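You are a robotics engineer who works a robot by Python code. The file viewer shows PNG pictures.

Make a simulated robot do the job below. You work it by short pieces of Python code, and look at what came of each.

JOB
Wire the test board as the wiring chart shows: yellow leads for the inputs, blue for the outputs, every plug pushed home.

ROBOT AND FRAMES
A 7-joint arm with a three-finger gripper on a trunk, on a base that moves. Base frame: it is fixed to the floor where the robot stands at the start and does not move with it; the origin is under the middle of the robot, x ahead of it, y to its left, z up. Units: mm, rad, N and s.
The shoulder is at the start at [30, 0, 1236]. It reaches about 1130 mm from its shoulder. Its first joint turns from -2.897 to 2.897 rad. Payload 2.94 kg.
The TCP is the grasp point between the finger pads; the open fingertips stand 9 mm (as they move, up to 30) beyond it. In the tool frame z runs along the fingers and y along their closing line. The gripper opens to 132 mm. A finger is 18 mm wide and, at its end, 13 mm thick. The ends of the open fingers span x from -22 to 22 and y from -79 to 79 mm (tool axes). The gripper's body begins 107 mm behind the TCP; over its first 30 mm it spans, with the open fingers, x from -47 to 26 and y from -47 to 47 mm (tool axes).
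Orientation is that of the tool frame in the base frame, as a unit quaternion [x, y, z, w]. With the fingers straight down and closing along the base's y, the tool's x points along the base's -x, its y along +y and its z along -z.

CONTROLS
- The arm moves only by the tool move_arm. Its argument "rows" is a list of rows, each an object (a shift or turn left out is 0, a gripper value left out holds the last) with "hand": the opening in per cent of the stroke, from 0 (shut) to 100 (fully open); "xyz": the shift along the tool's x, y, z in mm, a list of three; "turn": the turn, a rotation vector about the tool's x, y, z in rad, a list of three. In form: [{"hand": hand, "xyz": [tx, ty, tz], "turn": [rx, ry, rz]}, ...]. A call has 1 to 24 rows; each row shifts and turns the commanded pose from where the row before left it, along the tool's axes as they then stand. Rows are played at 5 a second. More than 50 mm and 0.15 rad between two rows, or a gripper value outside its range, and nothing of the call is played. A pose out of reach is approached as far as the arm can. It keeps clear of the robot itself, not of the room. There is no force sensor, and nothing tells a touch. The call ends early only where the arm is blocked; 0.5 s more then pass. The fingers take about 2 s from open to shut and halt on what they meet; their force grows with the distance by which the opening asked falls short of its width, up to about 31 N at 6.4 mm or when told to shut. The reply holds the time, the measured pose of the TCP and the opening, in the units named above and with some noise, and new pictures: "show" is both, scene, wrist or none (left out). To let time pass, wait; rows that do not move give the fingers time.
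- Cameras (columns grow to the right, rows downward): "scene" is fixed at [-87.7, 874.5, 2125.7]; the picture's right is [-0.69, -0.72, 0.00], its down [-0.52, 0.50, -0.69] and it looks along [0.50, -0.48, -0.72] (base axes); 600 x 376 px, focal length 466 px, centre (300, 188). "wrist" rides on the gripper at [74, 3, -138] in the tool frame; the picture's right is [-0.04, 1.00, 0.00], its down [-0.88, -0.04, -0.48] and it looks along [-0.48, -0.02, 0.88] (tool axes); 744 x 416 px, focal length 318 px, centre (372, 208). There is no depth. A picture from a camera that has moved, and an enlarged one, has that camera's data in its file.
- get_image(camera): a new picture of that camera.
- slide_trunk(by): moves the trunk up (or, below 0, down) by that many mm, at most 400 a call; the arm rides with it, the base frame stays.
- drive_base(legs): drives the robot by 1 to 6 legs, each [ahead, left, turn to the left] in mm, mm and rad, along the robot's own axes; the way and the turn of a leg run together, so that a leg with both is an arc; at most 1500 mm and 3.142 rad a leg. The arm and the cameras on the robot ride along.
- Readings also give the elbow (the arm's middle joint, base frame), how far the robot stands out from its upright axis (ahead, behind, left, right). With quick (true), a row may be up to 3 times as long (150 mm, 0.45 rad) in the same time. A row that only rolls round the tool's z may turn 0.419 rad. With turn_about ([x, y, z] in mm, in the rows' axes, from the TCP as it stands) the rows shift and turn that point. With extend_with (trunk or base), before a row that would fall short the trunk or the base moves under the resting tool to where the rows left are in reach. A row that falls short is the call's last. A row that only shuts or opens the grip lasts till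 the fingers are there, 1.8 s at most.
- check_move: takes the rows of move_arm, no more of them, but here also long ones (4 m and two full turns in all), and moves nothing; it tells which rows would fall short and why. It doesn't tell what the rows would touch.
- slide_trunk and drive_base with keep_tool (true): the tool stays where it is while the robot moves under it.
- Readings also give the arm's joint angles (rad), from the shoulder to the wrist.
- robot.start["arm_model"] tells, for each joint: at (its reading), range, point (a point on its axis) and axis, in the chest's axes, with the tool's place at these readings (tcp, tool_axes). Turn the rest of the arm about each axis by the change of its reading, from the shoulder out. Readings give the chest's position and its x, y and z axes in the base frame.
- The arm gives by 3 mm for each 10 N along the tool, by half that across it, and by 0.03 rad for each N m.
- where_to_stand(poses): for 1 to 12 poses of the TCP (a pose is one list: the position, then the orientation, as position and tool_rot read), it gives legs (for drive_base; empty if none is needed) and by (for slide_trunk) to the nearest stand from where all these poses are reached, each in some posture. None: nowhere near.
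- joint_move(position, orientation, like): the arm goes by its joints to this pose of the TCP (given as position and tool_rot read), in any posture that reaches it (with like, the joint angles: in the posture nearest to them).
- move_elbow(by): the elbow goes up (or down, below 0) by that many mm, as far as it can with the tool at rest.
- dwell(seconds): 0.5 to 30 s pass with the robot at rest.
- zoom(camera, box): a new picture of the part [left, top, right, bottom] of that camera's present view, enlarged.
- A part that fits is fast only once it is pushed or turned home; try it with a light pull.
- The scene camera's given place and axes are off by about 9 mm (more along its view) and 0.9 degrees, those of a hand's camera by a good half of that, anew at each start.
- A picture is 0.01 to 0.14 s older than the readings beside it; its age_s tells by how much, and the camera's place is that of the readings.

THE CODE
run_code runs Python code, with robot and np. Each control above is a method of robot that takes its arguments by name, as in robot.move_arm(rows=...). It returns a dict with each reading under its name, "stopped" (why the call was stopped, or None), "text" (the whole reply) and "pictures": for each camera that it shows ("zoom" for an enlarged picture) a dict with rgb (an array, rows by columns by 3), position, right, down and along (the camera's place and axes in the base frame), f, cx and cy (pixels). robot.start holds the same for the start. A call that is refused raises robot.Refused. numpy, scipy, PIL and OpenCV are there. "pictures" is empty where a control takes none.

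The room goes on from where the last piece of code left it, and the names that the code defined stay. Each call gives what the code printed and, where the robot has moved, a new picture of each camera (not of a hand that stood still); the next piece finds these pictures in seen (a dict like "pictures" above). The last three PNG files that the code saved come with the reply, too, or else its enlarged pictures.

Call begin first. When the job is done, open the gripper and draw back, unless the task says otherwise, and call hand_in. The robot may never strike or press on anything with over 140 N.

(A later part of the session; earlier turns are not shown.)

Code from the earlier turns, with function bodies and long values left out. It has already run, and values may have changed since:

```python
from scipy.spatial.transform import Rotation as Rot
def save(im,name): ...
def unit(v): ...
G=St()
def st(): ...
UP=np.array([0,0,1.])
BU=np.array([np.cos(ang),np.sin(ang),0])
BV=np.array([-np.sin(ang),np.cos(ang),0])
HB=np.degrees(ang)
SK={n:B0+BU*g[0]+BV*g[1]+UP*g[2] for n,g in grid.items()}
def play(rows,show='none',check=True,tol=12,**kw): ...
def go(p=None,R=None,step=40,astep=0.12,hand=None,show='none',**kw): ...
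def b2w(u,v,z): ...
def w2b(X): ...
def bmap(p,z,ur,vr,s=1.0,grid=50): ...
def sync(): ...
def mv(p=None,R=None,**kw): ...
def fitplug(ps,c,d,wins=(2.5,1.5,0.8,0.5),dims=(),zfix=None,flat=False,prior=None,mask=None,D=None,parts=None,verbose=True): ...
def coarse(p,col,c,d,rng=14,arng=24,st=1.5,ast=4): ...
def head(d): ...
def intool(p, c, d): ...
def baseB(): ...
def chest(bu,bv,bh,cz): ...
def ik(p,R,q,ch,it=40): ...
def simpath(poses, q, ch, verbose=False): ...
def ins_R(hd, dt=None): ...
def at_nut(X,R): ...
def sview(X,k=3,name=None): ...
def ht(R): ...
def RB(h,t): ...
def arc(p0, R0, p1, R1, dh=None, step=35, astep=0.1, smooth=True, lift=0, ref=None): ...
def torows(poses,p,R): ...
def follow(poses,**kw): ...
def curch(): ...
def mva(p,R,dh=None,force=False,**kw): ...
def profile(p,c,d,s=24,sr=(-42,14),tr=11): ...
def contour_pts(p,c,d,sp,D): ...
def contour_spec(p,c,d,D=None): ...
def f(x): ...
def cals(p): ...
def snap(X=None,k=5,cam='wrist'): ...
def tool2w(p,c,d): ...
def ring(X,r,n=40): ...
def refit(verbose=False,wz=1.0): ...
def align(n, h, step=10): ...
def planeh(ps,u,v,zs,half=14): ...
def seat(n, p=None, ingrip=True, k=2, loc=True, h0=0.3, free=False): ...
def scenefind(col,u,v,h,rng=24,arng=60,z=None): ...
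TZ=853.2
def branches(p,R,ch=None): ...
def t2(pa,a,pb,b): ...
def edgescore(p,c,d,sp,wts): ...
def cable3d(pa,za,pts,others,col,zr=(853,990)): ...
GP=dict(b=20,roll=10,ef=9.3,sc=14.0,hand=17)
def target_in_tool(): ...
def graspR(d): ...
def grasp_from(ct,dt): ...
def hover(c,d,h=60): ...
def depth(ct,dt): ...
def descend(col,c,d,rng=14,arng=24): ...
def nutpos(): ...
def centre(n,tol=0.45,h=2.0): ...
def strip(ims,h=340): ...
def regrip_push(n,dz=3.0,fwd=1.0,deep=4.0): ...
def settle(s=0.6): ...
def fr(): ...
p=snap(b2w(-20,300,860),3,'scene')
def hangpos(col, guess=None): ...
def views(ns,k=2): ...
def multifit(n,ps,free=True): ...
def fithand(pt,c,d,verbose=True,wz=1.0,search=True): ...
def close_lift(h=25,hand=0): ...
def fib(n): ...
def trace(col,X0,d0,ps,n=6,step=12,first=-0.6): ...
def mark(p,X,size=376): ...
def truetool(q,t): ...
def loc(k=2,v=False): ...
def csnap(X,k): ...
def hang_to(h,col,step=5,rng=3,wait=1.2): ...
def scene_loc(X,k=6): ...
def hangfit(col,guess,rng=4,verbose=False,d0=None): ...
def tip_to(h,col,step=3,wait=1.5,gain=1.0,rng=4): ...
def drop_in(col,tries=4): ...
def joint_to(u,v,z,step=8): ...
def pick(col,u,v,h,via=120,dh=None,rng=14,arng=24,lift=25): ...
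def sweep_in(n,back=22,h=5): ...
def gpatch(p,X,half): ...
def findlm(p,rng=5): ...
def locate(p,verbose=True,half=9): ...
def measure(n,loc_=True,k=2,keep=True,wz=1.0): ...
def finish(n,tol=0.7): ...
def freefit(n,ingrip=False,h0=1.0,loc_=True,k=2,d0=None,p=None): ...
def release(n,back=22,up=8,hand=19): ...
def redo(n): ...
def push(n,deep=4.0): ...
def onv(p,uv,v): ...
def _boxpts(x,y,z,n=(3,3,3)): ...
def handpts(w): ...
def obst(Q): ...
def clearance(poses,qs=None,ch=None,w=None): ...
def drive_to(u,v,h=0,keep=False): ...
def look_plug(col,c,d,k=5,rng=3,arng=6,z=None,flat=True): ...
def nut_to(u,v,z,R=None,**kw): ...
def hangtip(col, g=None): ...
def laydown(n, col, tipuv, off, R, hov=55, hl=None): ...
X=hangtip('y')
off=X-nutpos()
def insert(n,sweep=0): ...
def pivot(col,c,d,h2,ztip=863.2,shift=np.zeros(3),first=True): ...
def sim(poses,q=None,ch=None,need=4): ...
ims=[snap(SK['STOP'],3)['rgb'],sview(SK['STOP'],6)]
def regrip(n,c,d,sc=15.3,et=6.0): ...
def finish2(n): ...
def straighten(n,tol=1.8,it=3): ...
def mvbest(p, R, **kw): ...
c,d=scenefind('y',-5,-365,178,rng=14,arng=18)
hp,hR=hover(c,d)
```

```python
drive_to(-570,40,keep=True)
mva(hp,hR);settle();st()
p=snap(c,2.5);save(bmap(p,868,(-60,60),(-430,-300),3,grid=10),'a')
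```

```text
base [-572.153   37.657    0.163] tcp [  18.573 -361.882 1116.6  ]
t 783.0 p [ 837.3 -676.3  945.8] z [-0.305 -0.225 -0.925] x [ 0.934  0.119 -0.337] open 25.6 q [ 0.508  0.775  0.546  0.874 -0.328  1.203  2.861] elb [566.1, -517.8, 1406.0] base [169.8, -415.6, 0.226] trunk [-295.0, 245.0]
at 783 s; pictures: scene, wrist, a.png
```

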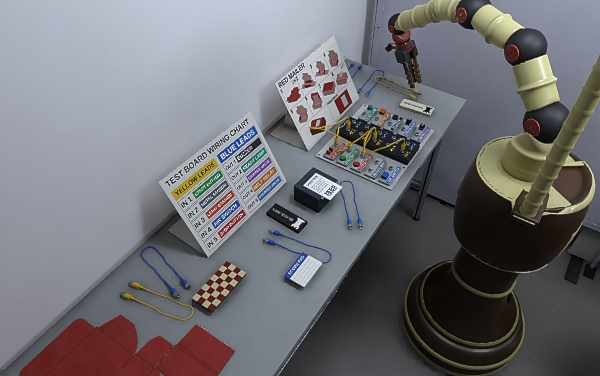

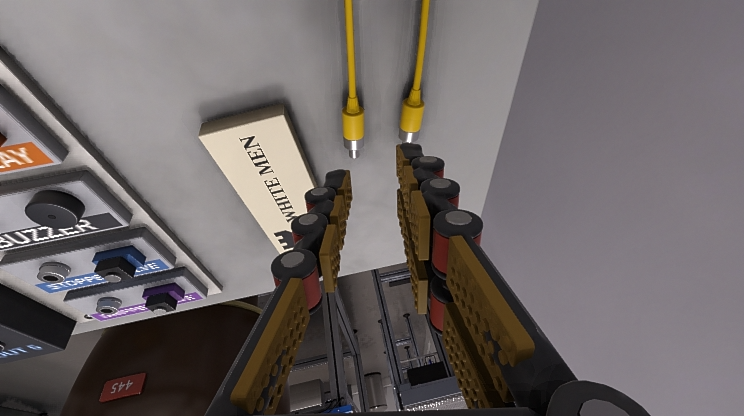

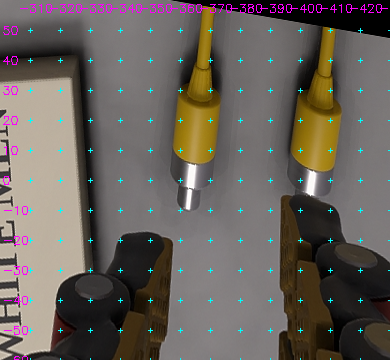

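```python
GP['hand']=17
ok=pick('y',-6,-366,178,via=0);print(ok);ims=G.ims[-1:]
if ok:
    nut_to(-40,-365,1080,RB(180,12),step=15);ims.append(sview(b2w(80,-380,930),3)[:,100:500])
    nut_to(-50,-365,1260,RB(182,-5),step=15);ims.append(sview(b2w(80,-380,930),3)[:,100:500])
    nut_to(-50,-350,1410,RB(190,-30),step=15);settle(1);ims.append(sview(b2w(80,-380,930),3)[:,100:500])
    R=ins_R(-3);G.loud=True
    for dh in(-13,347): sync();sim(arc(G.cp,G.cR,at_nut(b2w(60,225,1410),R),R,dh=dh))
    G.loud=False
print(G.r['opening']);save(strip(ims,300),'a')
```

```text
score 1.16 nut [  -3.3 -365.   858.4] head -185.9 pitch -0.6
score 1.13 nut [  -4.8 -365.6  858.4] head -185.9 pitch -0.2
score 1.12 nut [  -4.  -364.4  859.3] head -185.9 pitch -0.2
last step [-0.004  0.249 -4.057]
meas-cmd [0.604 0.351 1.957] rot [0. 0. 0.]
score 1.11 nut [  -4.4 -364.7  858.9] head -186.1 pitch -0.3
depth past axis: outer finger 9.1 thumb 4.6 third 0.2; nut ahead of centre 14.3 side -0.20
inliers [(47, 113)]
in hand [-13.483   0.696  32.285] [-0.939  0.006  0.345] moved [-0.006  0.081  0.03 ]
opening 14.8 depth past axis: outer finger 9.1 thumb 4.7 third 0.2; nut ahead of centre 14.4
True
sim miss 417.0 margin 0.01 jump 0.33 min|q6| 0.31 clear (235.4, 'walls', 0, 195) end [-0.56 -1.04  1.65  0.96 -1.04  0.7   2.99]
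sim miss 532.0 margin 0.01 jump 0.23 min|q6| 0.57 clear (176.6, 'walls', 39, 195) end [-0.55 -0.41  0.57  1.81 -1.55  0.57 -1.36]
14.8
at 806 s; pictures: scene, wrist, a.png
```

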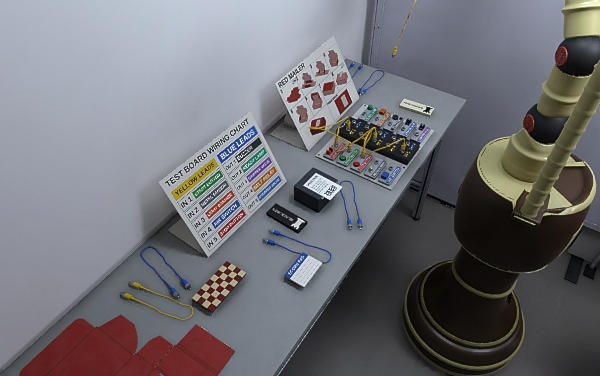

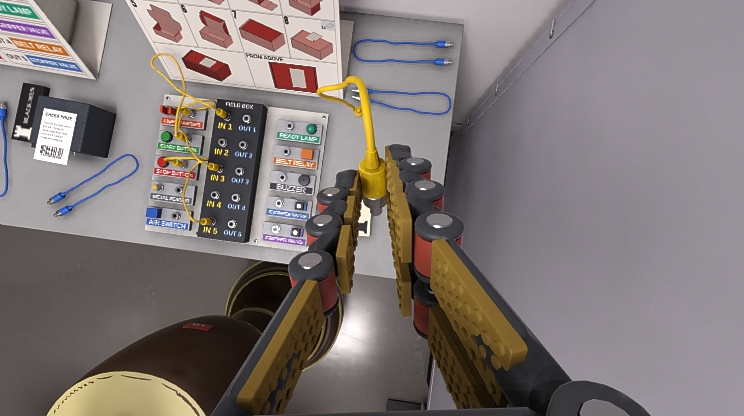

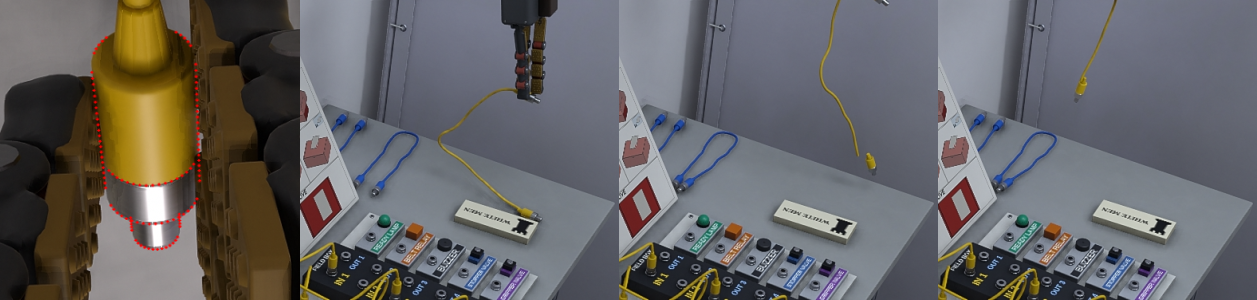

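```python
settle(3)
nut_to(-20,-120,1420,ins_R(45),step=20,astep=0.08);settle(1)
drive_to(-620,290);settle(1)
R=ins_R(0);G.loud=True
nut_to(150,270,1400,R,step=15,astep=0.06);nut_to(200,300,1310,R,step=10);G.loud=False;settle(4);st()
X=hangtip('y');off=X-nutpos();settle(0.7);X=hangtip('y');off=(off+X-nutpos())/2
save(sview(X,3),'a')
```

```text
base [-625.919  301.396    0.507] tcp [ -87.181  126.43  1442.9  ]
sim miss 0.0 margin 0.46 jump 0.17 min|q6| 0.08 clear (272.8, 'walls', 21, 2) end [ 0.07 -0.19  0.53  1.64  2.4   0.08  0.72]
sim miss 105.1 margin 0.01 jump 0.29 min|q6| 0.07 clear (199.1, 'chart', 13, 8) end [ 0.01 -0.05  0.61  1.59  2.85  0.23  0.01]
Traceback (most recent call last):
  File "code102", line 6, in <module>
    nut_to(150,270,1400,R,step=15,astep=0.06);nut_to(200,300,1310,R,step=10);G.loud=False;settle(4);st()
                                              ~~~~~~^^^^^^^^^^^^^^^^^^^^^^^^
  File "code91", line 3, in nut_to
    R=G.R if R is None else R;return mva(at_nut(b2w(u,v,z),R),R,ref=G.ct,**kw)
                                     ~~~^^^^^^^^^^^^^^^^^^^^^^^^^^^^^^^^^^^^^^
RuntimeError: my model refuses this way
at 826 s; pictures: scene, wrist
```

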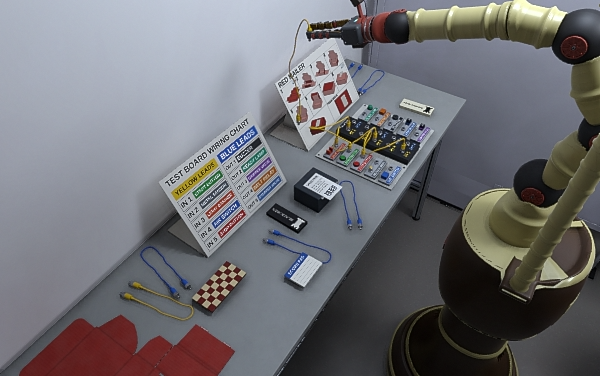

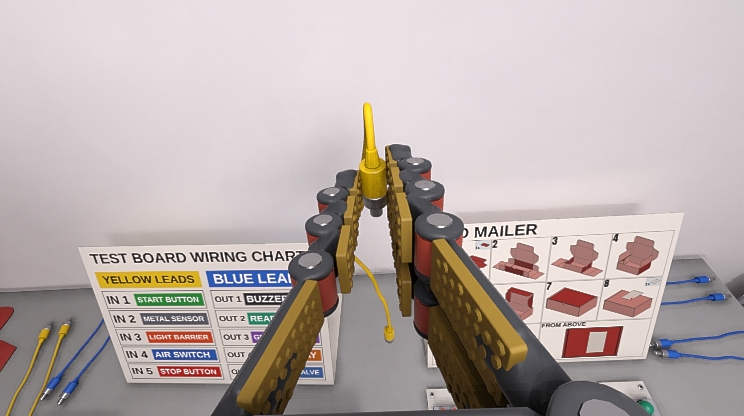

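```python
def laydown(n,col,tipuv,off,h0,h1,hov=55,Lmax=355):
    R=ins_R(h0);T=b2w(*tipuv,TZ);N0=T-off;Nf=SK[n]+UP*hov;r=T-SK[n];r[2]=0;r=unit(r)
    mva(at_nut(N0+UP*40,R),R,step=10);settle(1.5);mva(at_nut(N0+UP*2,R),R,step=6);settle(0.8)
    J0=T+UP*49;J1=T-r*48+UP*8;v0=N0+UP*38-J0;v1=Nf+UP*38-J1;L0,L1=np.linalg.norm(v0),np.linalg.norm(v1);P=[];K=40
    for i in range(1,K+1):
        s=i/K;a=min(1,s/0.55)*np.pi/2;J=T-r*48*np.sin(a)+UP*(8+41*np.cos(a))
        w=Rot.from_rotvec(unit(np.cross(v0,v1))*np.arccos(unit(v0)@unit(v1))*s).apply(unit(v0))
        Ls=L0+(min(L1,Lmax)-L0)*s+max(0,L1-Lmax)*max(0,(s-0.6)/0.4);R=ins_R(h0+(h1-h0)*s)
        P.append((at_nut(J+w*Ls-UP*38,R),R))
    sync()
    if not sim(P): raise RuntimeError('laydown refused')
    follow(P[:20]);G.ims=[sview((T+SK[n])/2+UP*40,3)];follow(P[20:]);settle(1);G.ims.append(sview((T+SK[n])/2+UP*40,3))
R=ins_R(25);G.loud=True
nut_to(160,280,1390,R,step=12,astep=0.05);nut_to(205,305,1300,R,step=10);G.loud=False;settle(3);st()
X=hangtip('y');off=X-nutpos();settle(0.7);X=hangtip('y');off=(off+X-nutpos())/2
laydown('METAL','y',(275,322),off,25,2,hov=65);e=measure('METAL');save(strip(G.ims+[G.im],340),'a')
```

```text
sim miss 0.0 margin 0.84 jump 0.27 min|q6| 0.09 clear (255.9, 'walls', 10, 7) end [ 0.27 -0.03  0.45  1.57  1.54  0.65  1.34]
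sim miss 0.0 margin 0.91 jump 0.06 min|q6| 0.61 clear (194.4, 'chart', 13, 0) end [0.21 0.13 0.46 1.57 1.8  0.61 1.05]
t 837.1 p [ 846.8    1.6 1323.1] z [ 0.742  0.574 -0.346] x [0.274 0.211 0.938] open 14.8 q [ 0.208 -0.031  0.756  1.374  1.719  0.602  1.143] elb [267.7, -164.0, 1586.5] base [59.3, -170.3, 0.232] trunk [-291.0, 249.0]
hanging tip [250. 325. 948.] score 1.96 from nut [  47.   21. -351.]
hanging tip [250. 325. 948.] score 1.95 from nut [  47.   21. -351.]
tip-socket [ 1.52  1.72 56.92] lean [-5.1  0.2] in hand [-14.2   0.8  30.8] [-0.963 -0.002  0.269]
at 856 s; pictures: scene, wrist, a.png
```

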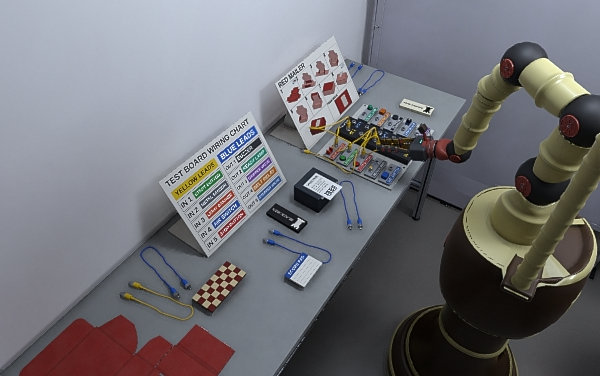

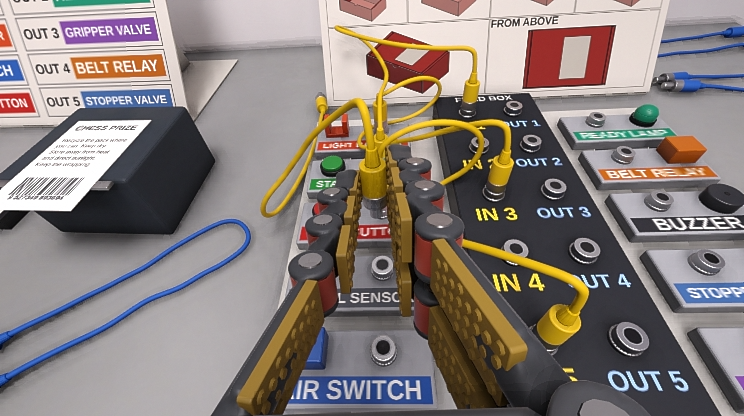

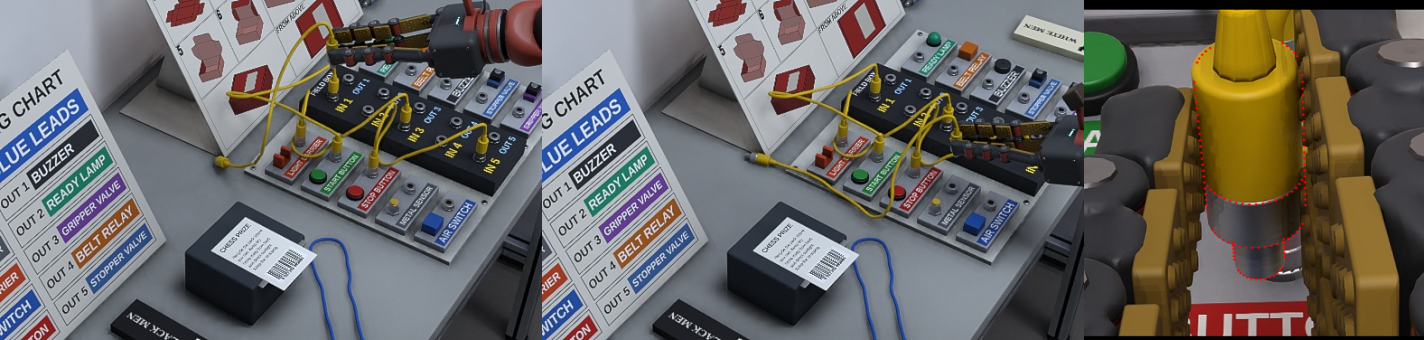

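```python
align('METAL',25);measure('METAL')
R=G.R;G.skip='METAL';print(clearance([(G.p+SK['METAL']-G.cw,R)]));G.skip=None
ok=insert('METAL');ims=G.ims[-2:]
c,d=scenefind('y',225,215,10,rng=30,arng=48);save(strip(ims+[sview(c,5)],300),'a')
```

```text
tip-socket [-1.28 -1.85 26.52] lean [-0.2  0.1] in hand [-14.3   0.8  30.6] [-0.965  0.     0.261]
(6.0, 'AIR', 0, 30)
tip-socket [1.64 0.16 9.23] lean [-0.1 -0.2] in hand [-14.2   0.8  30.6] [-0.966 -0.001  0.258]
tip-socket [ 0.5  -0.38  1.68] lean [ 0.2 -0.2] in hand [-14.2   0.8  30.7] [-0.964 -0.002  0.264]
centred True
lag [0.068 0.141 1.079]
tip-socket [-0.47  0.05 -3.7 ] lean [-0.6 -0.6] in hand [-14.1   0.8  30.5] [-0.969  0.01   0.246]
pushed, lag [0.868 0.641 2.979] 14.8
METAL fit 20 gap -0.90 top leans fwd/right [ 1.1 -0.4]
pull, lag [ 1.268 -0.959 -1.921]
METAL fit 19 gap -0.68 top leans fwd/right [ 0.8 -0.5]
home True
METAL fit 71 gap -0.24 top leans fwd/right [-0.3 -0.6]
RESULT METAL [-0.24  0.67]
scene 1.18 [220.864 204.964 861.7  ] head 22
at 872 s; pictures: scene, wrist, a.png
```

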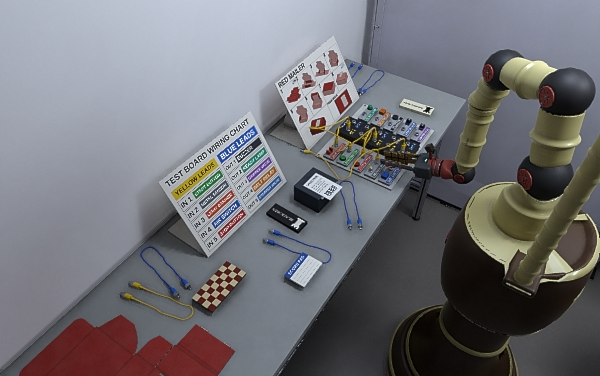

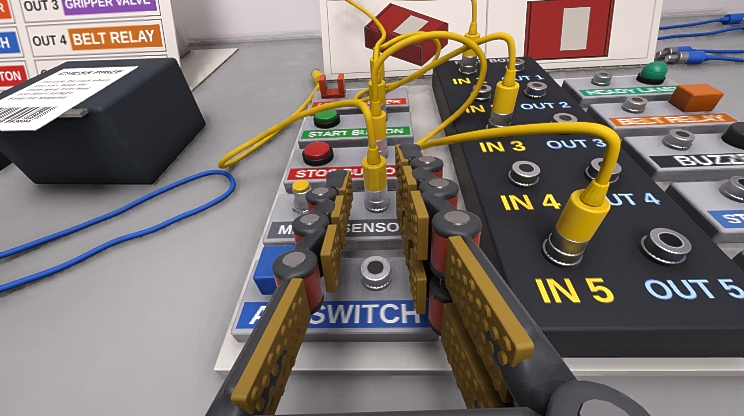

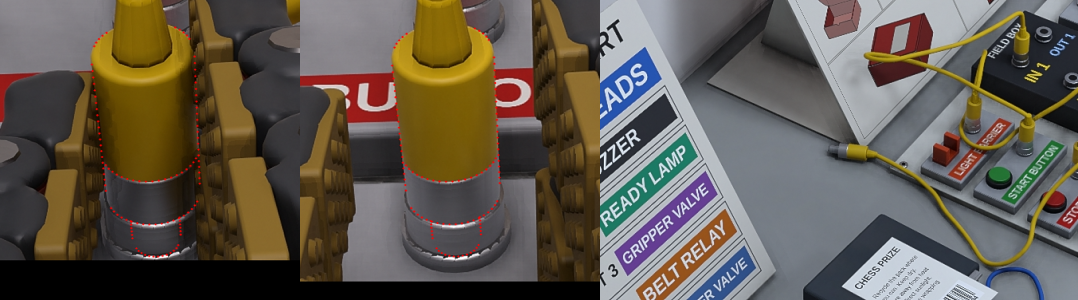

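```python
mv(G.p+UP*60-G.R[:,2]*25,step=15);mva(G.p+UP*110,G.R)
drive_to(-560,250,keep=True)
mvbest(b2w(150,235,1010),RB(-10,5));play([{'hand':60}]);settle()
loc();b=csnap(c-BU*50,2.5);a=scene_loc(c,6)[0]
s,c2,d2=coarse(b,'y',c,d,8,16);c2,d2,_=fitplug([a,b],c2,d2,wins=(2,1.2,0.8));print(w2b(c2),head(d2)-HB,np.degrees(np.arcsin(d2[2])))
C=trace('y',c2-d2*38,-d2,[a,b],n=8,first=0.0)
save(strip([mark(a,C),mark(b,C)],376),'a')
```

```text
base [-555.359  246.314    0.449] tcp [-137.747  114.628 1091.4  ]
inliers [(86, 133), (85, 127)]
[221.143 205.164 858.425] 20.754595375678136 -1.7552729547403116
   [173.863 193.925 860.431] 0.97
   [162.019 195.541 861.493] 0.98
   [150.112 197.019 861.623] 0.99
   [138.265 198.871 862.109] 0.99
   [126.601 201.401 860.867] 1.00
   [115.289 205.401 861.049] 1.01
   [105.429 211.071 864.875] 0.96
   [101.897 216.078 875.193] 0.28
at 888 s; pictures: scene, wrist, a.png
```

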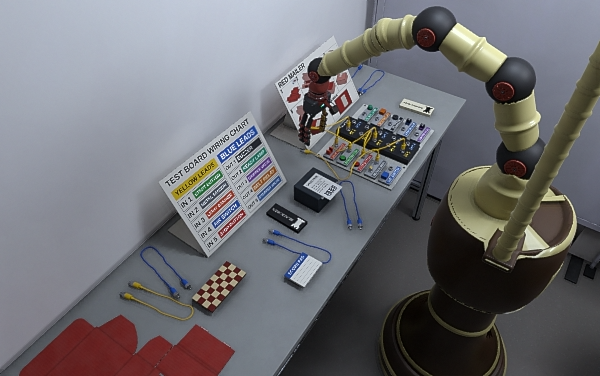

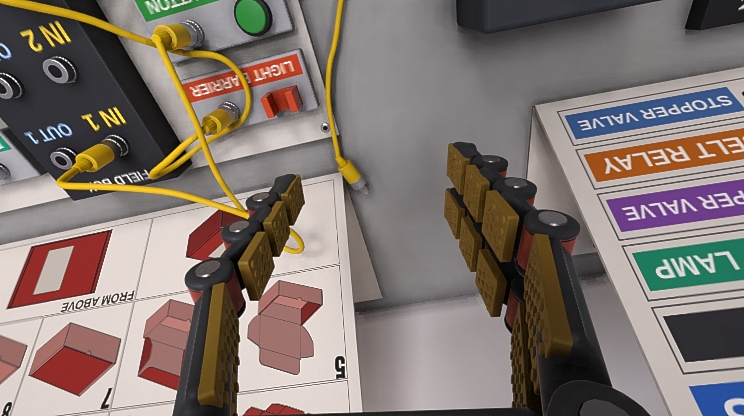

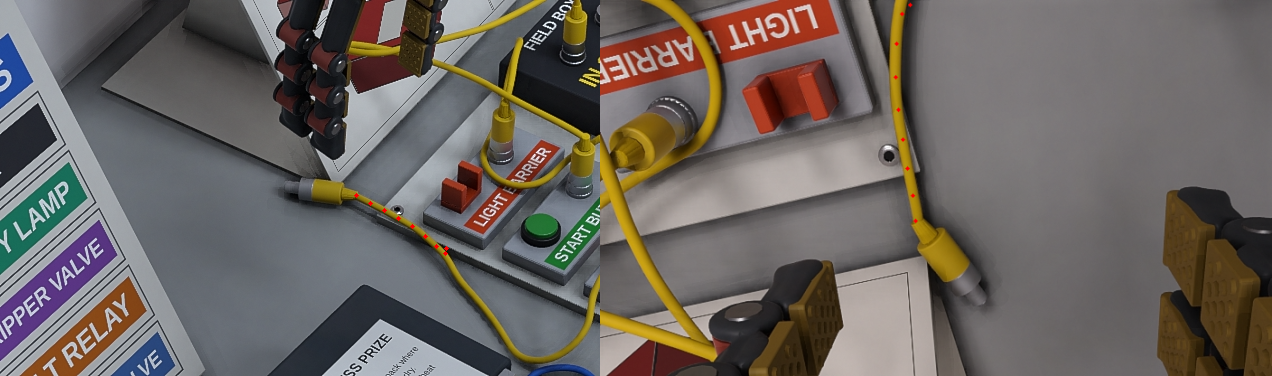

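```python
R=RB(8,10);play([{'hand':34}]);w=G.r['opening'];print(w)
th=np.array([0,0.7-w/2,29.]);X0=b2w(181,183.5,858.3)
mva(X0-R@th+UP*40,R);settle();q=loc();print(w2b(truetool(q,th)))
mv(G.p+X0+UP*9-truetool(q,th),R,step=8);settle();q=loc();print(w2b(truetool(q,th)));ims=[csnap(X0,3)['rgb']]
mv(G.p+X0-truetool(q,th),R,step=3);settle();q=loc();print(w2b(truetool(q,th)),G.p-G.cp)
go(G.cp+BV*48,step=4);settle(1);q=loc();print(w2b(truetool(q,th)));ims+=[csnap(X0+BV*50+BU*10,3)['rgb']]
save(strip(ims,376),'a')
```

```text
45.0
locate 0 + 1 corr [ 0.5 -0.1  0.4 -0.5 -0.   0.6] med 0.00
[182.321 181.684 898.61 ]
locate 0 + 1 corr [ 0.4  0.1  0.1 -0.   0.   0.1] med 0.00
[180.888 184.022 867.816]
locate 0 + 2 corr [ 0.1  0.7  0.5 -0.3  0.3 -0.6] med 0.01
[180.199 182.899 858.215] [-1.525 -0.115 -0.084]
no landmarks seen
[178.737 232.221 857.895]
at 900 s; pictures: scene, wrist, a.png
```

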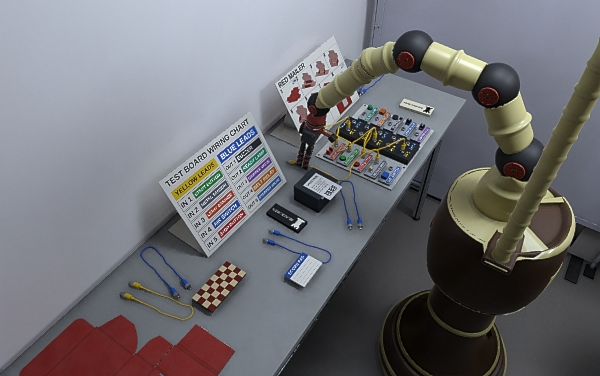

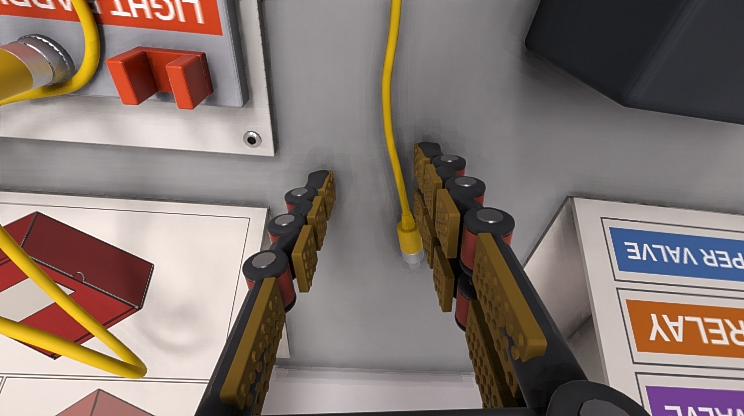

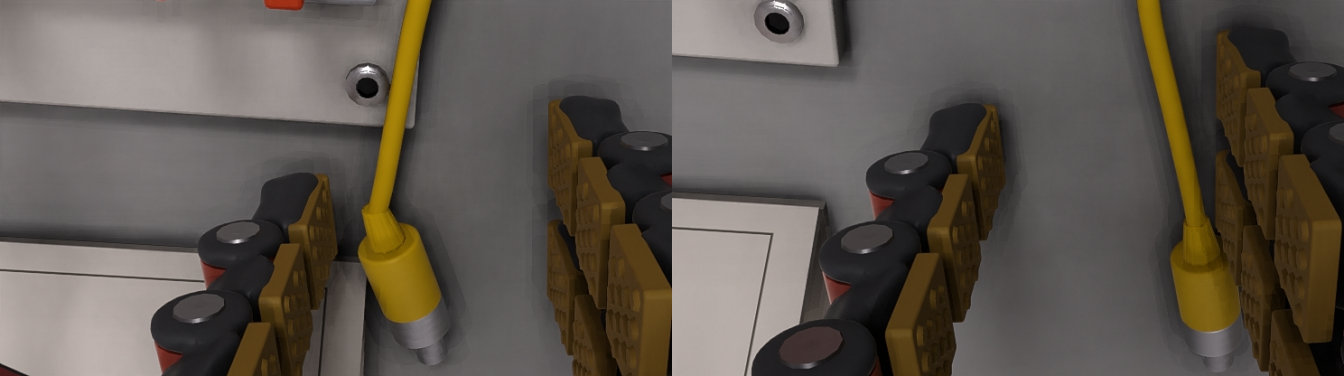

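```python
go(G.cp+UP*60,step=8);settle(2)
for i in range(3):
    c,d=scenefind('y',235,275,15,rng=40,arng=30);settle(1.5)
save(sview(c,5),'a')
```

```text
scene 1.19 [235.263 285.195 861.7  ] head 15
scene 1.19 [235.263 285.195 861.7  ] head 15
scene 1.19 [235.263 285.195 861.7  ] head 15
at 908 s; pictures: scene, wrist, a.png
```

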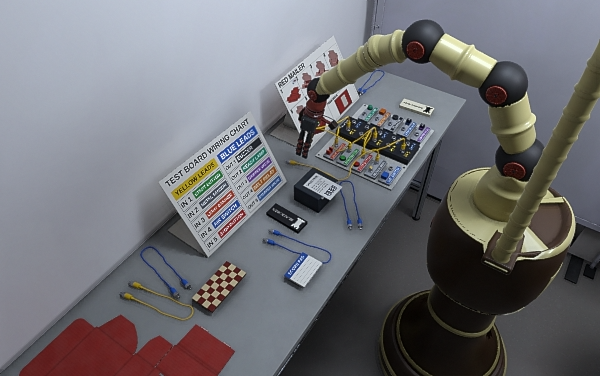

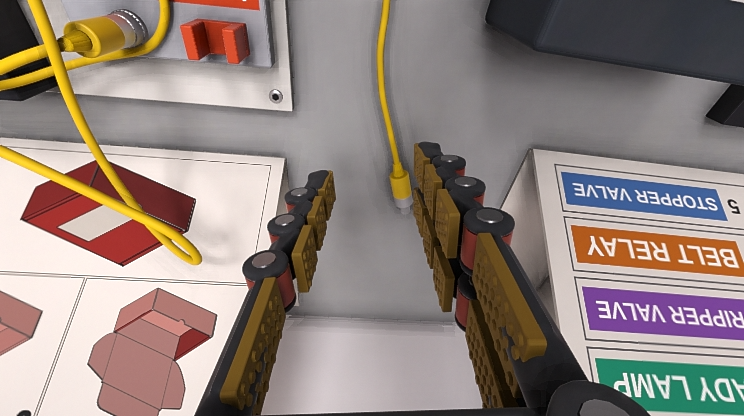

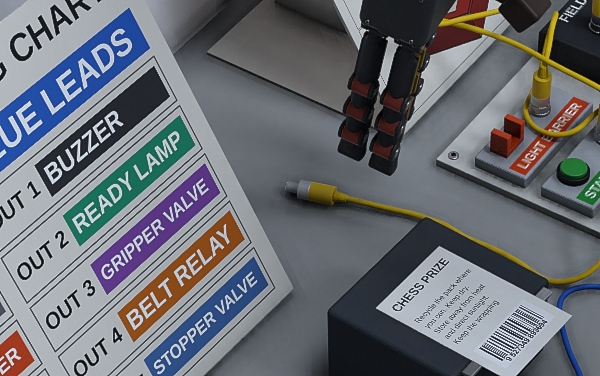

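```python
mva(G.p+UP*70-BU*40,G.R)
drive_to(-545,10,keep=True)
ok=pick('y',235,285,15,via=50);print(ok);ims=G.ims[-1:]
if ok:
    nut_to(170,260,970,step=12)
    nut_to(90,170,1070,RB(-40,-25),step=14,astep=0.08);print(G.r['opening']);ims.append(sview(b2w(40,130,960),3)[:,80:520])
    R=ins_R(85);nut_to(60,10,1040,R,step=12,astep=0.08);print(G.r['opening'])
    nut_to(60,5,985,R,step=8);settle(1);measure('IN2');ims+=[sview(b2w(40,100,940),4)]
save(strip(ims,340),'a')
```

```text
base [-539.757   10.515    0.965] tcp [ 130.829  260.2   1015.3  ]
score 1.16 nut [235.4 286.7 859.4] head 16.8 pitch -0.6
score 1.15 nut [233.  285.8 859.1] head 16.8 pitch -0.1
score 1.14 nut [233.8 286.7 859.4] head 16.8 pitch -0.2
last step [-1.059 -0.345 -2.96 ]
meas-cmd [ 0.759 -1.355  1.16 ] rot [0. 0. 0.]
score 1.13 nut [233.8 286.4 859.3] head 16.7 pitch -0.2
depth past axis: outer finger 8.9 thumb 4.4 third -0.1; nut ahead of centre 14.3 side 0.90
correct [-0.577  0.697 -0.623]
score 1.14 nut [233.5 285.9 858.9] head 16.9 pitch -0.2
depth past axis: outer finger 10.1 thumb 5.7 third 1.2; nut ahead of centre 14.6
inliers [(57, 113)]
in hand [-13.559   0.462  31.373] [-0.94  -0.004  0.343] moved [0.149 0.086 0.04 ]
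opening 14.7 depth past axis: outer finger 10.0 thumb 5.5 third 1.0; nut ahead of centre 14.4
True
14.7
14.7
tip-socket [  2.52 -16.26  74.73] lean [ 0.4 -0.2] in hand [-13.5   0.6  31.3] [-0.941  0.     0.337]
at 946 s; pictures: scene, wrist, a.png
```

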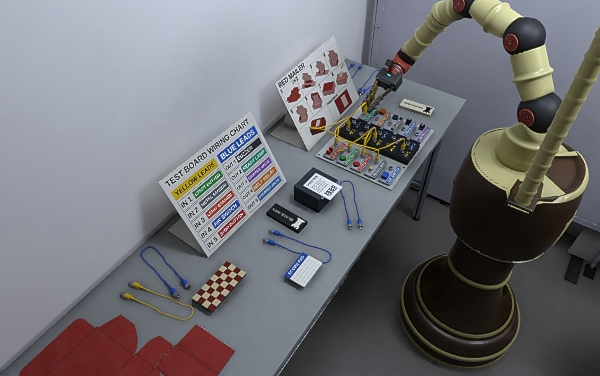

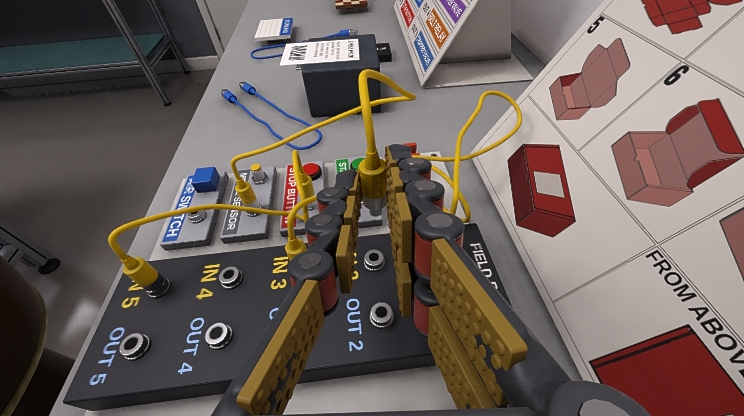

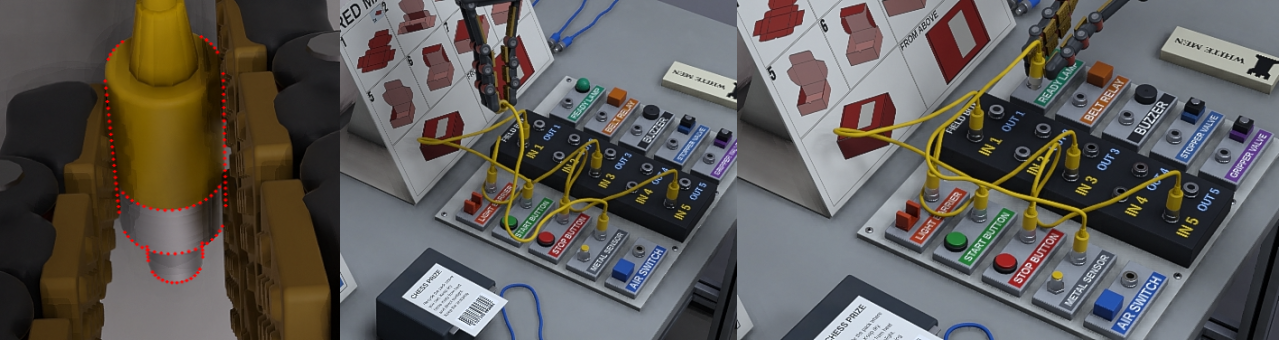

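```python
def seatclear(n):
    G.skip=n;H=handpts(15.);p=G.p+SK[n]-G.cw;R=G.R
    o=obst(w2b(SK[n]+(H-G.ct)@R.T));G.skip=None
    print('clearance at seat',sorted([(round(float(d.min()),1),k) for k,d in o.items()])[:4])
seatclear('IN2')
ok=insert('IN2',sweep=16);save(strip(G.ims[-2:]+[sview(b2w(30,90,930),4)],300),'a')
```

```text
clearance at seat [(2.8, 'fieldbox'), (5.9, 'OUT2'), (27.3, 'R2'), (29.9, 'IN3')]
tip-socket [-0.05 -0.04  5.46] lean [ 0.3 -0.3] in hand [-13.5   0.6  31.3] [-0.942 -0.002  0.334]
tip-socket [0.27 0.01 1.89] lean [-0.  0.] in hand [-13.5   0.5  31.2] [-0.943 -0.002  0.333]
centred True
lag [ 0.558 -1.036  2.792]
tip-socket [-0.06 -0.55 -3.36] lean [0.8 0.8] in hand [-13.4   0.8  31.5] [-0.94   0.009  0.341]
pushed, lag [ 1.058 -1.636  3.692] 14.7
IN2 fit 16 gap 0.05 top leans fwd/right [-2.9 -0.5]
pull, lag [ 0.558 -1.136 -1.508]
IN2 fit 16 gap -1.08 top leans fwd/right [ 0.6 -0.6]
home True
IN2 fit 58 gap -0.13 top leans fwd/right [-1.7 -0.7]
RESULT IN2 [-0.13  1.78]
at 963 s; pictures: scene, wrist, a.png
```

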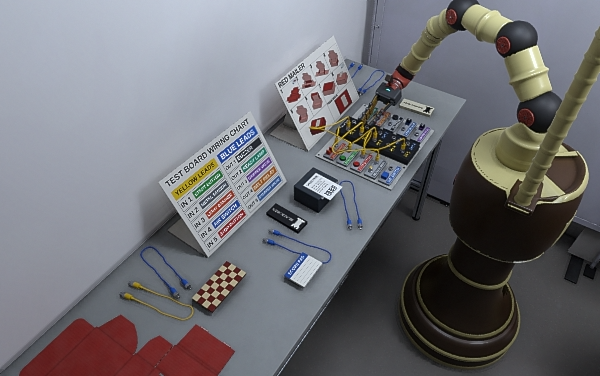

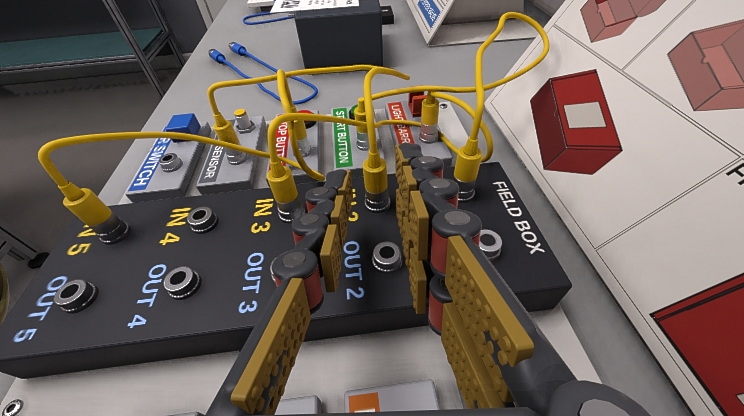

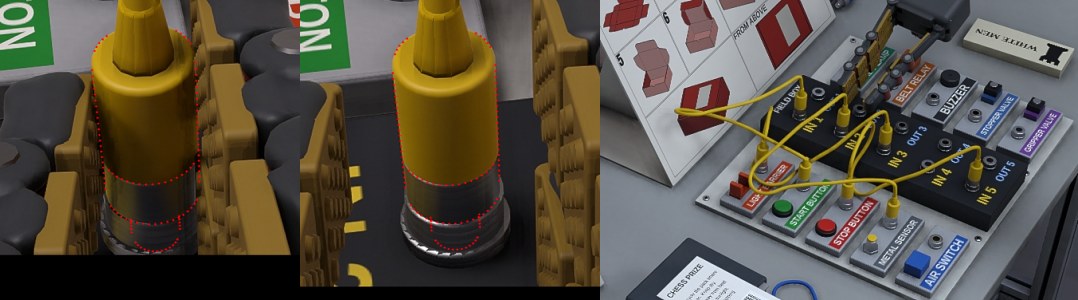

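```python
mv(G.p+UP*45-G.R[:,2]*40,step=15);mva(G.p+UP*140,G.R)
mvbest(b2w(-60,60,1200),RB(10,20))
drive_to(-530,930)
c,d=scenefind('y',325,1000,10,rng=16,arng=18)
hp,hR=hover(c,d);mva(hp+UP*110,hR)
ok=pick('y',*w2b(c)[:2],head(d)-HB,via=0);print(ok);save(strip(G.ims,300),'a')
```

```text
base [-538.214  934.586    1.309] tcp [ -52.879  981.132 1198.   ]
scene 1.15 [ 327.393 1001.508  861.7  ] head 10
score 1.13 nut [ 326.3 1000.5  858.8] head 11.0 pitch -0.3
score 1.11 nut [ 325.3 1000.5  858.5] head 10.8 pitch -0.2
score 1.11 nut [327.  999.3 858.6] head 10.9 pitch -0.2
last step [-0.824  0.221 -5.604]
meas-cmd [-1.276  1.979  2.504] rot [0. 0. 0.]
score 1.08 nut [ 325.5 1000.2  859.6] head 10.9 pitch -0.0
depth past axis: outer finger 8.1 thumb 3.7 third -0.7; nut ahead of centre 15.0 side -1.28
correct [ 0.959 -0.953 -1.689]
score 1.10 nut [326.3 999.3 859.8] head 10.7 pitch -0.0
depth past axis: outer finger 10.2 thumb 5.8 third 1.4; nut ahead of centre 14.4
inliers [(56, 113)]
in hand [-13.427   0.543  30.906] [-0.943 -0.001  0.334] moved [ 0.117 -0.18  -0.066]
opening 14.8 depth past axis: outer finger 10.0 thumb 5.7 third 1.3; nut ahead of centre 14.2
True
at 995 s; pictures: scene, wrist, a.png
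```

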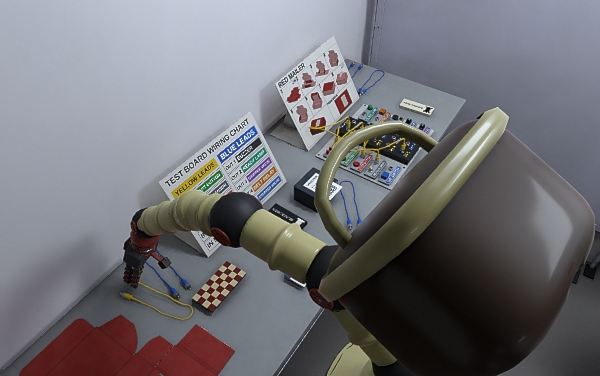

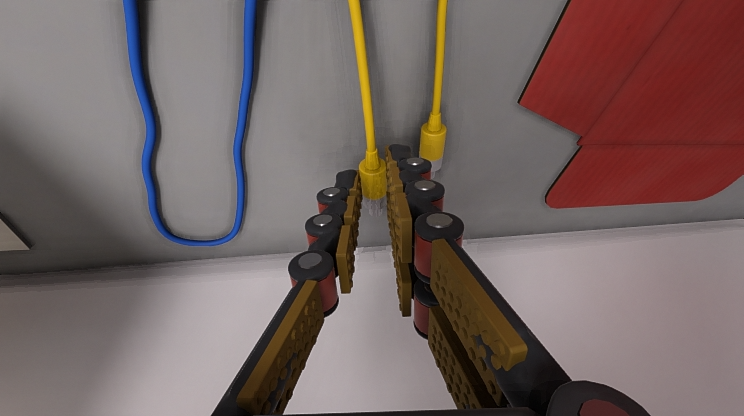

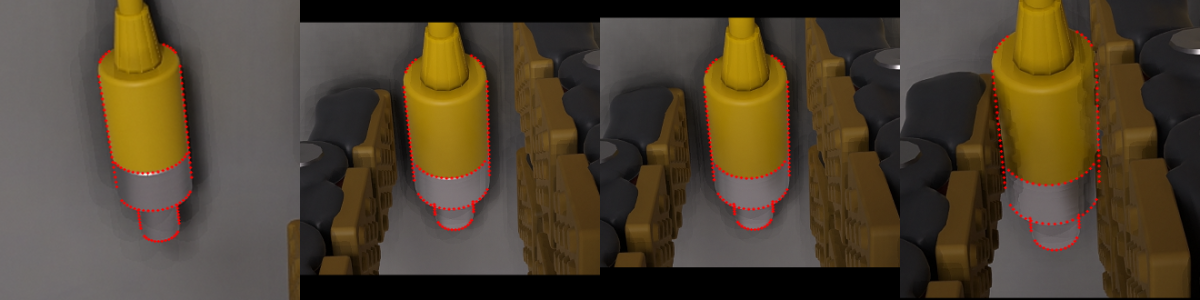

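```python
ims=[]
nut_to(315,1040,1000,RB(10,20),step=8);nut_to(295,1070,1150,step=8);ims.append(sview(b2w(220,1000,900),3)[:,100:500])
nut_to(280,1070,1300,step=7);settle(1);ims.append(sview(b2w(220,1000,900),3)[:,100:500])
nut_to(150,1050,1400,step=10);settle(1)
nut_to(-20,980,1420,step=12);settle(1);ims.append(sview(b2w(220,1000,900),3)[:,100:500])
print(G.r['opening']);save(strip(ims,300),'a')
```

```text
14.8
at 1023 s; pictures: scene, wrist, a.png
```

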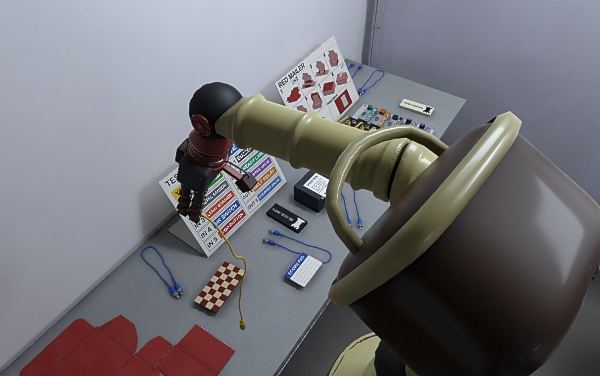

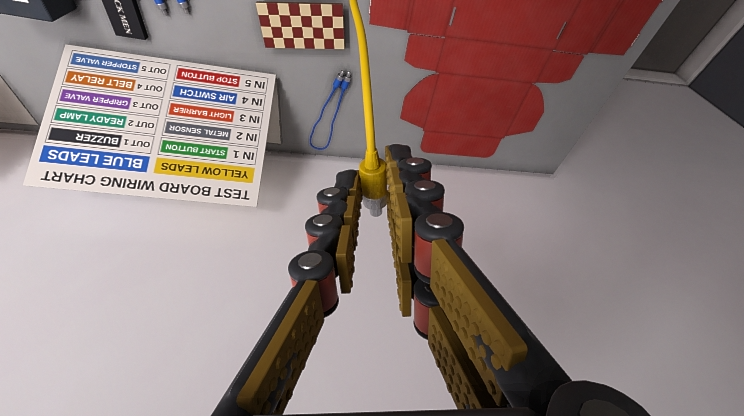

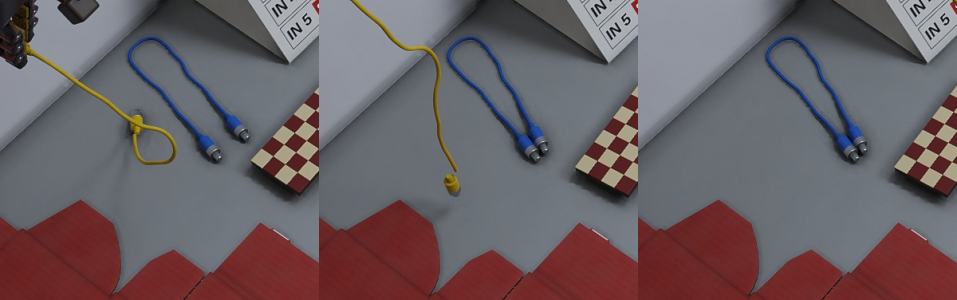

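```python
drive_to(-650,330);settle(1.5)
R=ins_R(27)
nut_to(60,300,1400,R,dh=-160,step=15,astep=0.08);print(G.r['opening'])
nut_to(150,315,1300,R,step=10);settle(3);st()
p,c_,d_=refit();G.ct,G.dt=c_,d_
X=hangtip('y');off=X-nutpos();settle(0.7);X=hangtip('y');off=(off+X-nutpos())/2
laydown('AIR','y',(205,335),off,27,6,hov=65);e=measure('AIR');save(strip(G.ims+[G.im],340),'a')
```

```text
base [-646.444  310.36     1.71 ] tcp [-155.378  357.759 1443.1  ]
14.8
t 1050.2 p [ 792.7   -0.7 1324.4] z [ 0.725  0.604 -0.332] x [0.258 0.209 0.943] open 14.8 q [ 0.271 -0.003  0.644  1.539  1.796  0.682  1.012] elb [229.3, -159.0, 1618.6] base [37.1, -165.8, 0.253] trunk [-304.0, 236.0]
inliers [(50, 113)]
in hand [-13.538   0.843  30.941] [-0.94   0.017  0.34 ] moved [-0.111  0.301  0.035]
hanging tip [198. 338. 952.] score 1.90 from nut [  48.   24. -349.]
hanging tip [198. 338. 950.] score 1.90 from nut [  48.   24. -351.]
tip-socket [ 3.39  4.48 55.74] lean [-0.1  0.9] in hand [-13.5   0.9  30.9] [-0.941  0.004  0.338]
at 1069 s; pictures: scene, wrist, a.png
```

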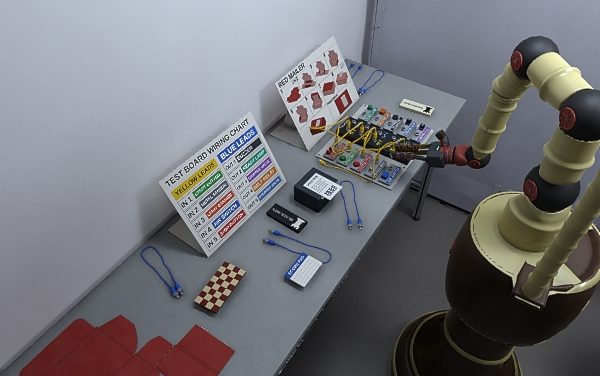

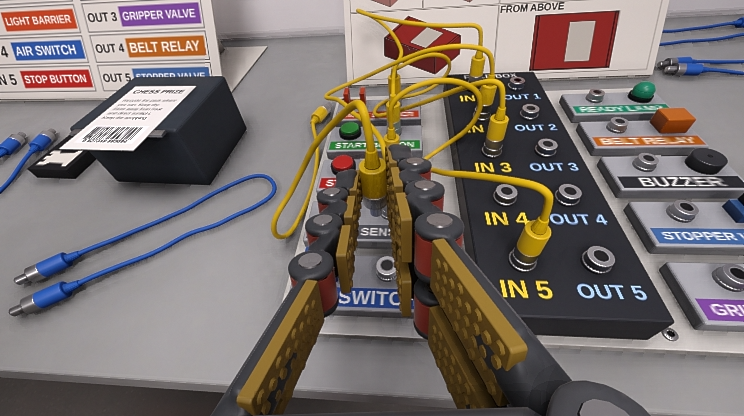

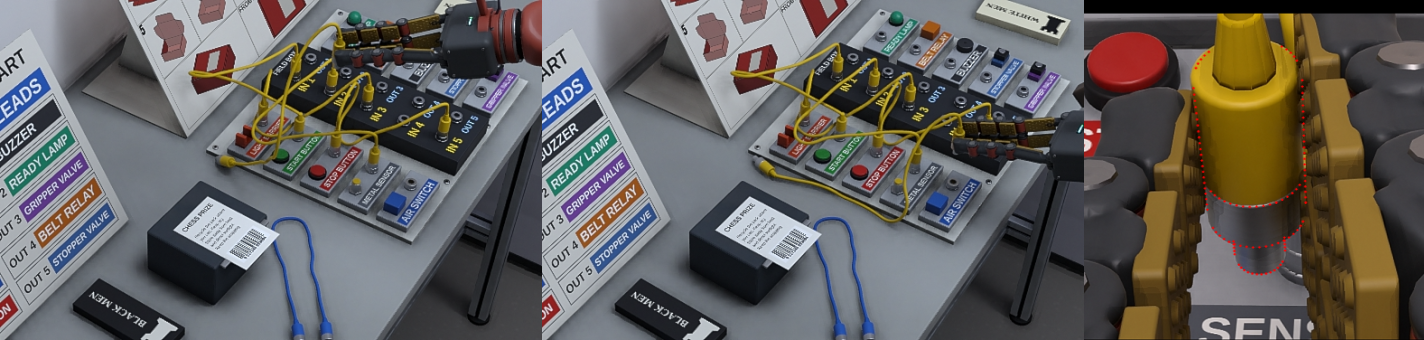

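```python
align('AIR',25);measure('AIR');seatclear('AIR')
ok=insert('AIR');ims=G.ims[-2:]
c,d=scenefind('y',150,210,0,rng=30,arng=48);save(strip(ims+[sview(c-BU*50,5)],300),'a')
```

```text
tip-socket [ 0.17 -0.19 26.04] lean [-0.2 -0.1] in hand [-13.5   0.9  30.9] [-0.942  0.003  0.336]
clearance at seat [(13.0, 'L5'), (39.2, 'fieldbox'), (43.5, 'METAL'), (46.6, 'L4')]
tip-socket [-0.88  0.25 10.05] lean [-1.1 -0.6] in hand [-13.4   0.9  30.6] [-0.949  0.015  0.314]
tip-socket [ 0.94 -0.53  1.97] lean [ 0.7 -0.1] in hand [-13.4   0.9  30.8] [-0.946  0.013  0.325]
tip-socket [-0.43 -0.15  1.93] lean [-0.   0.1] in hand [-13.4   0.9  30.8] [-0.946  0.013  0.325]
centred True
lag [ 2.611 -0.541  0.032]
tip-socket [-0.3  -0.18 -3.78] lean [-0.6  0.2] in hand [-13.3   0.7  30.7] [-0.949  0.012  0.314]
pushed, lag [1.011 0.559 1.232] 14.8
AIR fit 18 gap -1.56 top leans fwd/right [3.  0.5]
pull, lag [ 1.511  0.759 -4.268]
AIR fit 19 gap -1.57 top leans fwd/right [3.1 0.7]
AIR fit 18 gap -1.67 top leans fwd/right [3.2 0.7]
AIR fit 18 gap -1.62 top leans fwd/right [3.  0.5]
home True
AIR fit 67 gap -0.22 top leans fwd/right [-1.   0.4]
RESULT AIR [-0.22  1.05]
scene 1.19 [142.203 210.109 861.7  ] head -18
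at 1088 s; pictures: scene, wrist, a.png
```

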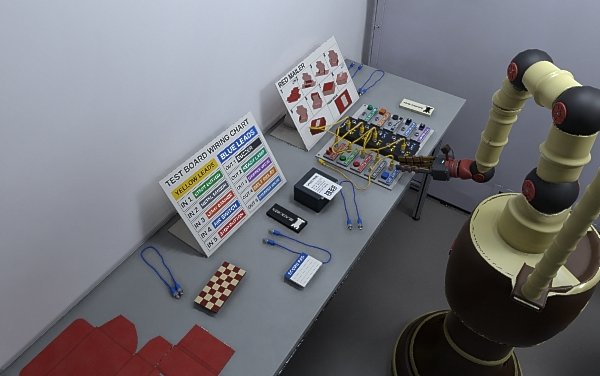

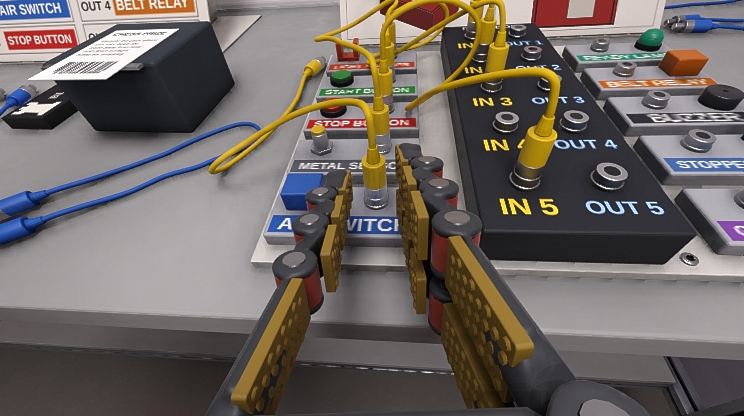

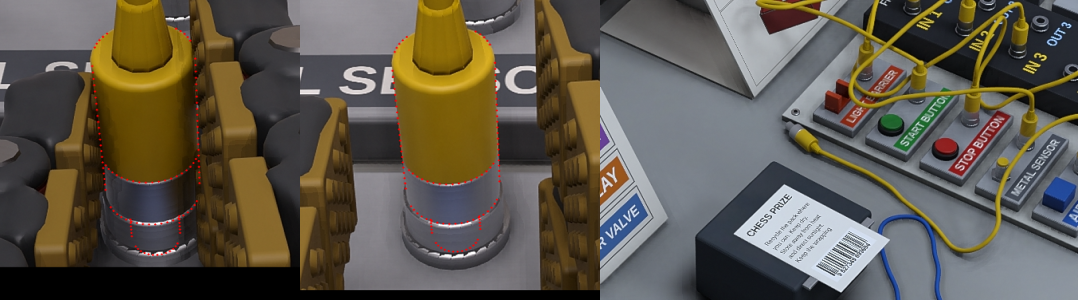

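```python
def nudge(X0,hd,dv,side=-1,hand=34,b=10):
    R=RB(hd,b);play([{'hand':hand}]);w=G.r['opening'];th=np.array([0,0.7+side*w/2,29.])
    mva(X0-R@th+UP*50,R);settle();q=loc()
    mv(G.p+X0+UP*14-truetool(q,th),R,step=8);settle();q=loc();G.ims=[csnap(X0,3)['rgb']]
    mv(G.p+X0-truetool(q,th),R,step=3);settle();q=loc();print('thumb',w2b(truetool(q,th)),G.p-G.cp)
    go(G.cp+dv,step=3);settle(1);G.ims.append(snap(X0+dv,3)['rgb']);go(G.cp+UP*60,step=8);settle(2)
mv(G.p+UP*60-G.R[:,2]*25,step=15);mva(G.p+UP*130,G.R)
drive_to(-550,10,keep=False) if False else None
mvbest(b2w(90,240,1060),RB(-12,10))
drive_to(-550,30,keep=True)
nudge(b2w(102,213.5,858.6),-12,BV*30)
c,d=scenefind('y',140,245,-18,rng=40,arng=48);save(strip(G.ims+[sview(c,5)],300),'a')
```

```text
base [-553.699   31.316    1.767] tcp [  89.123  235.928 1059.6  ]
thumb [102.077 213.418 857.336] [ 0.445  0.599 -0.014]
scene 0.82 [124.916 242.027 861.7  ] head -6
at 1120 s; pictures: scene, wrist, a.png
```

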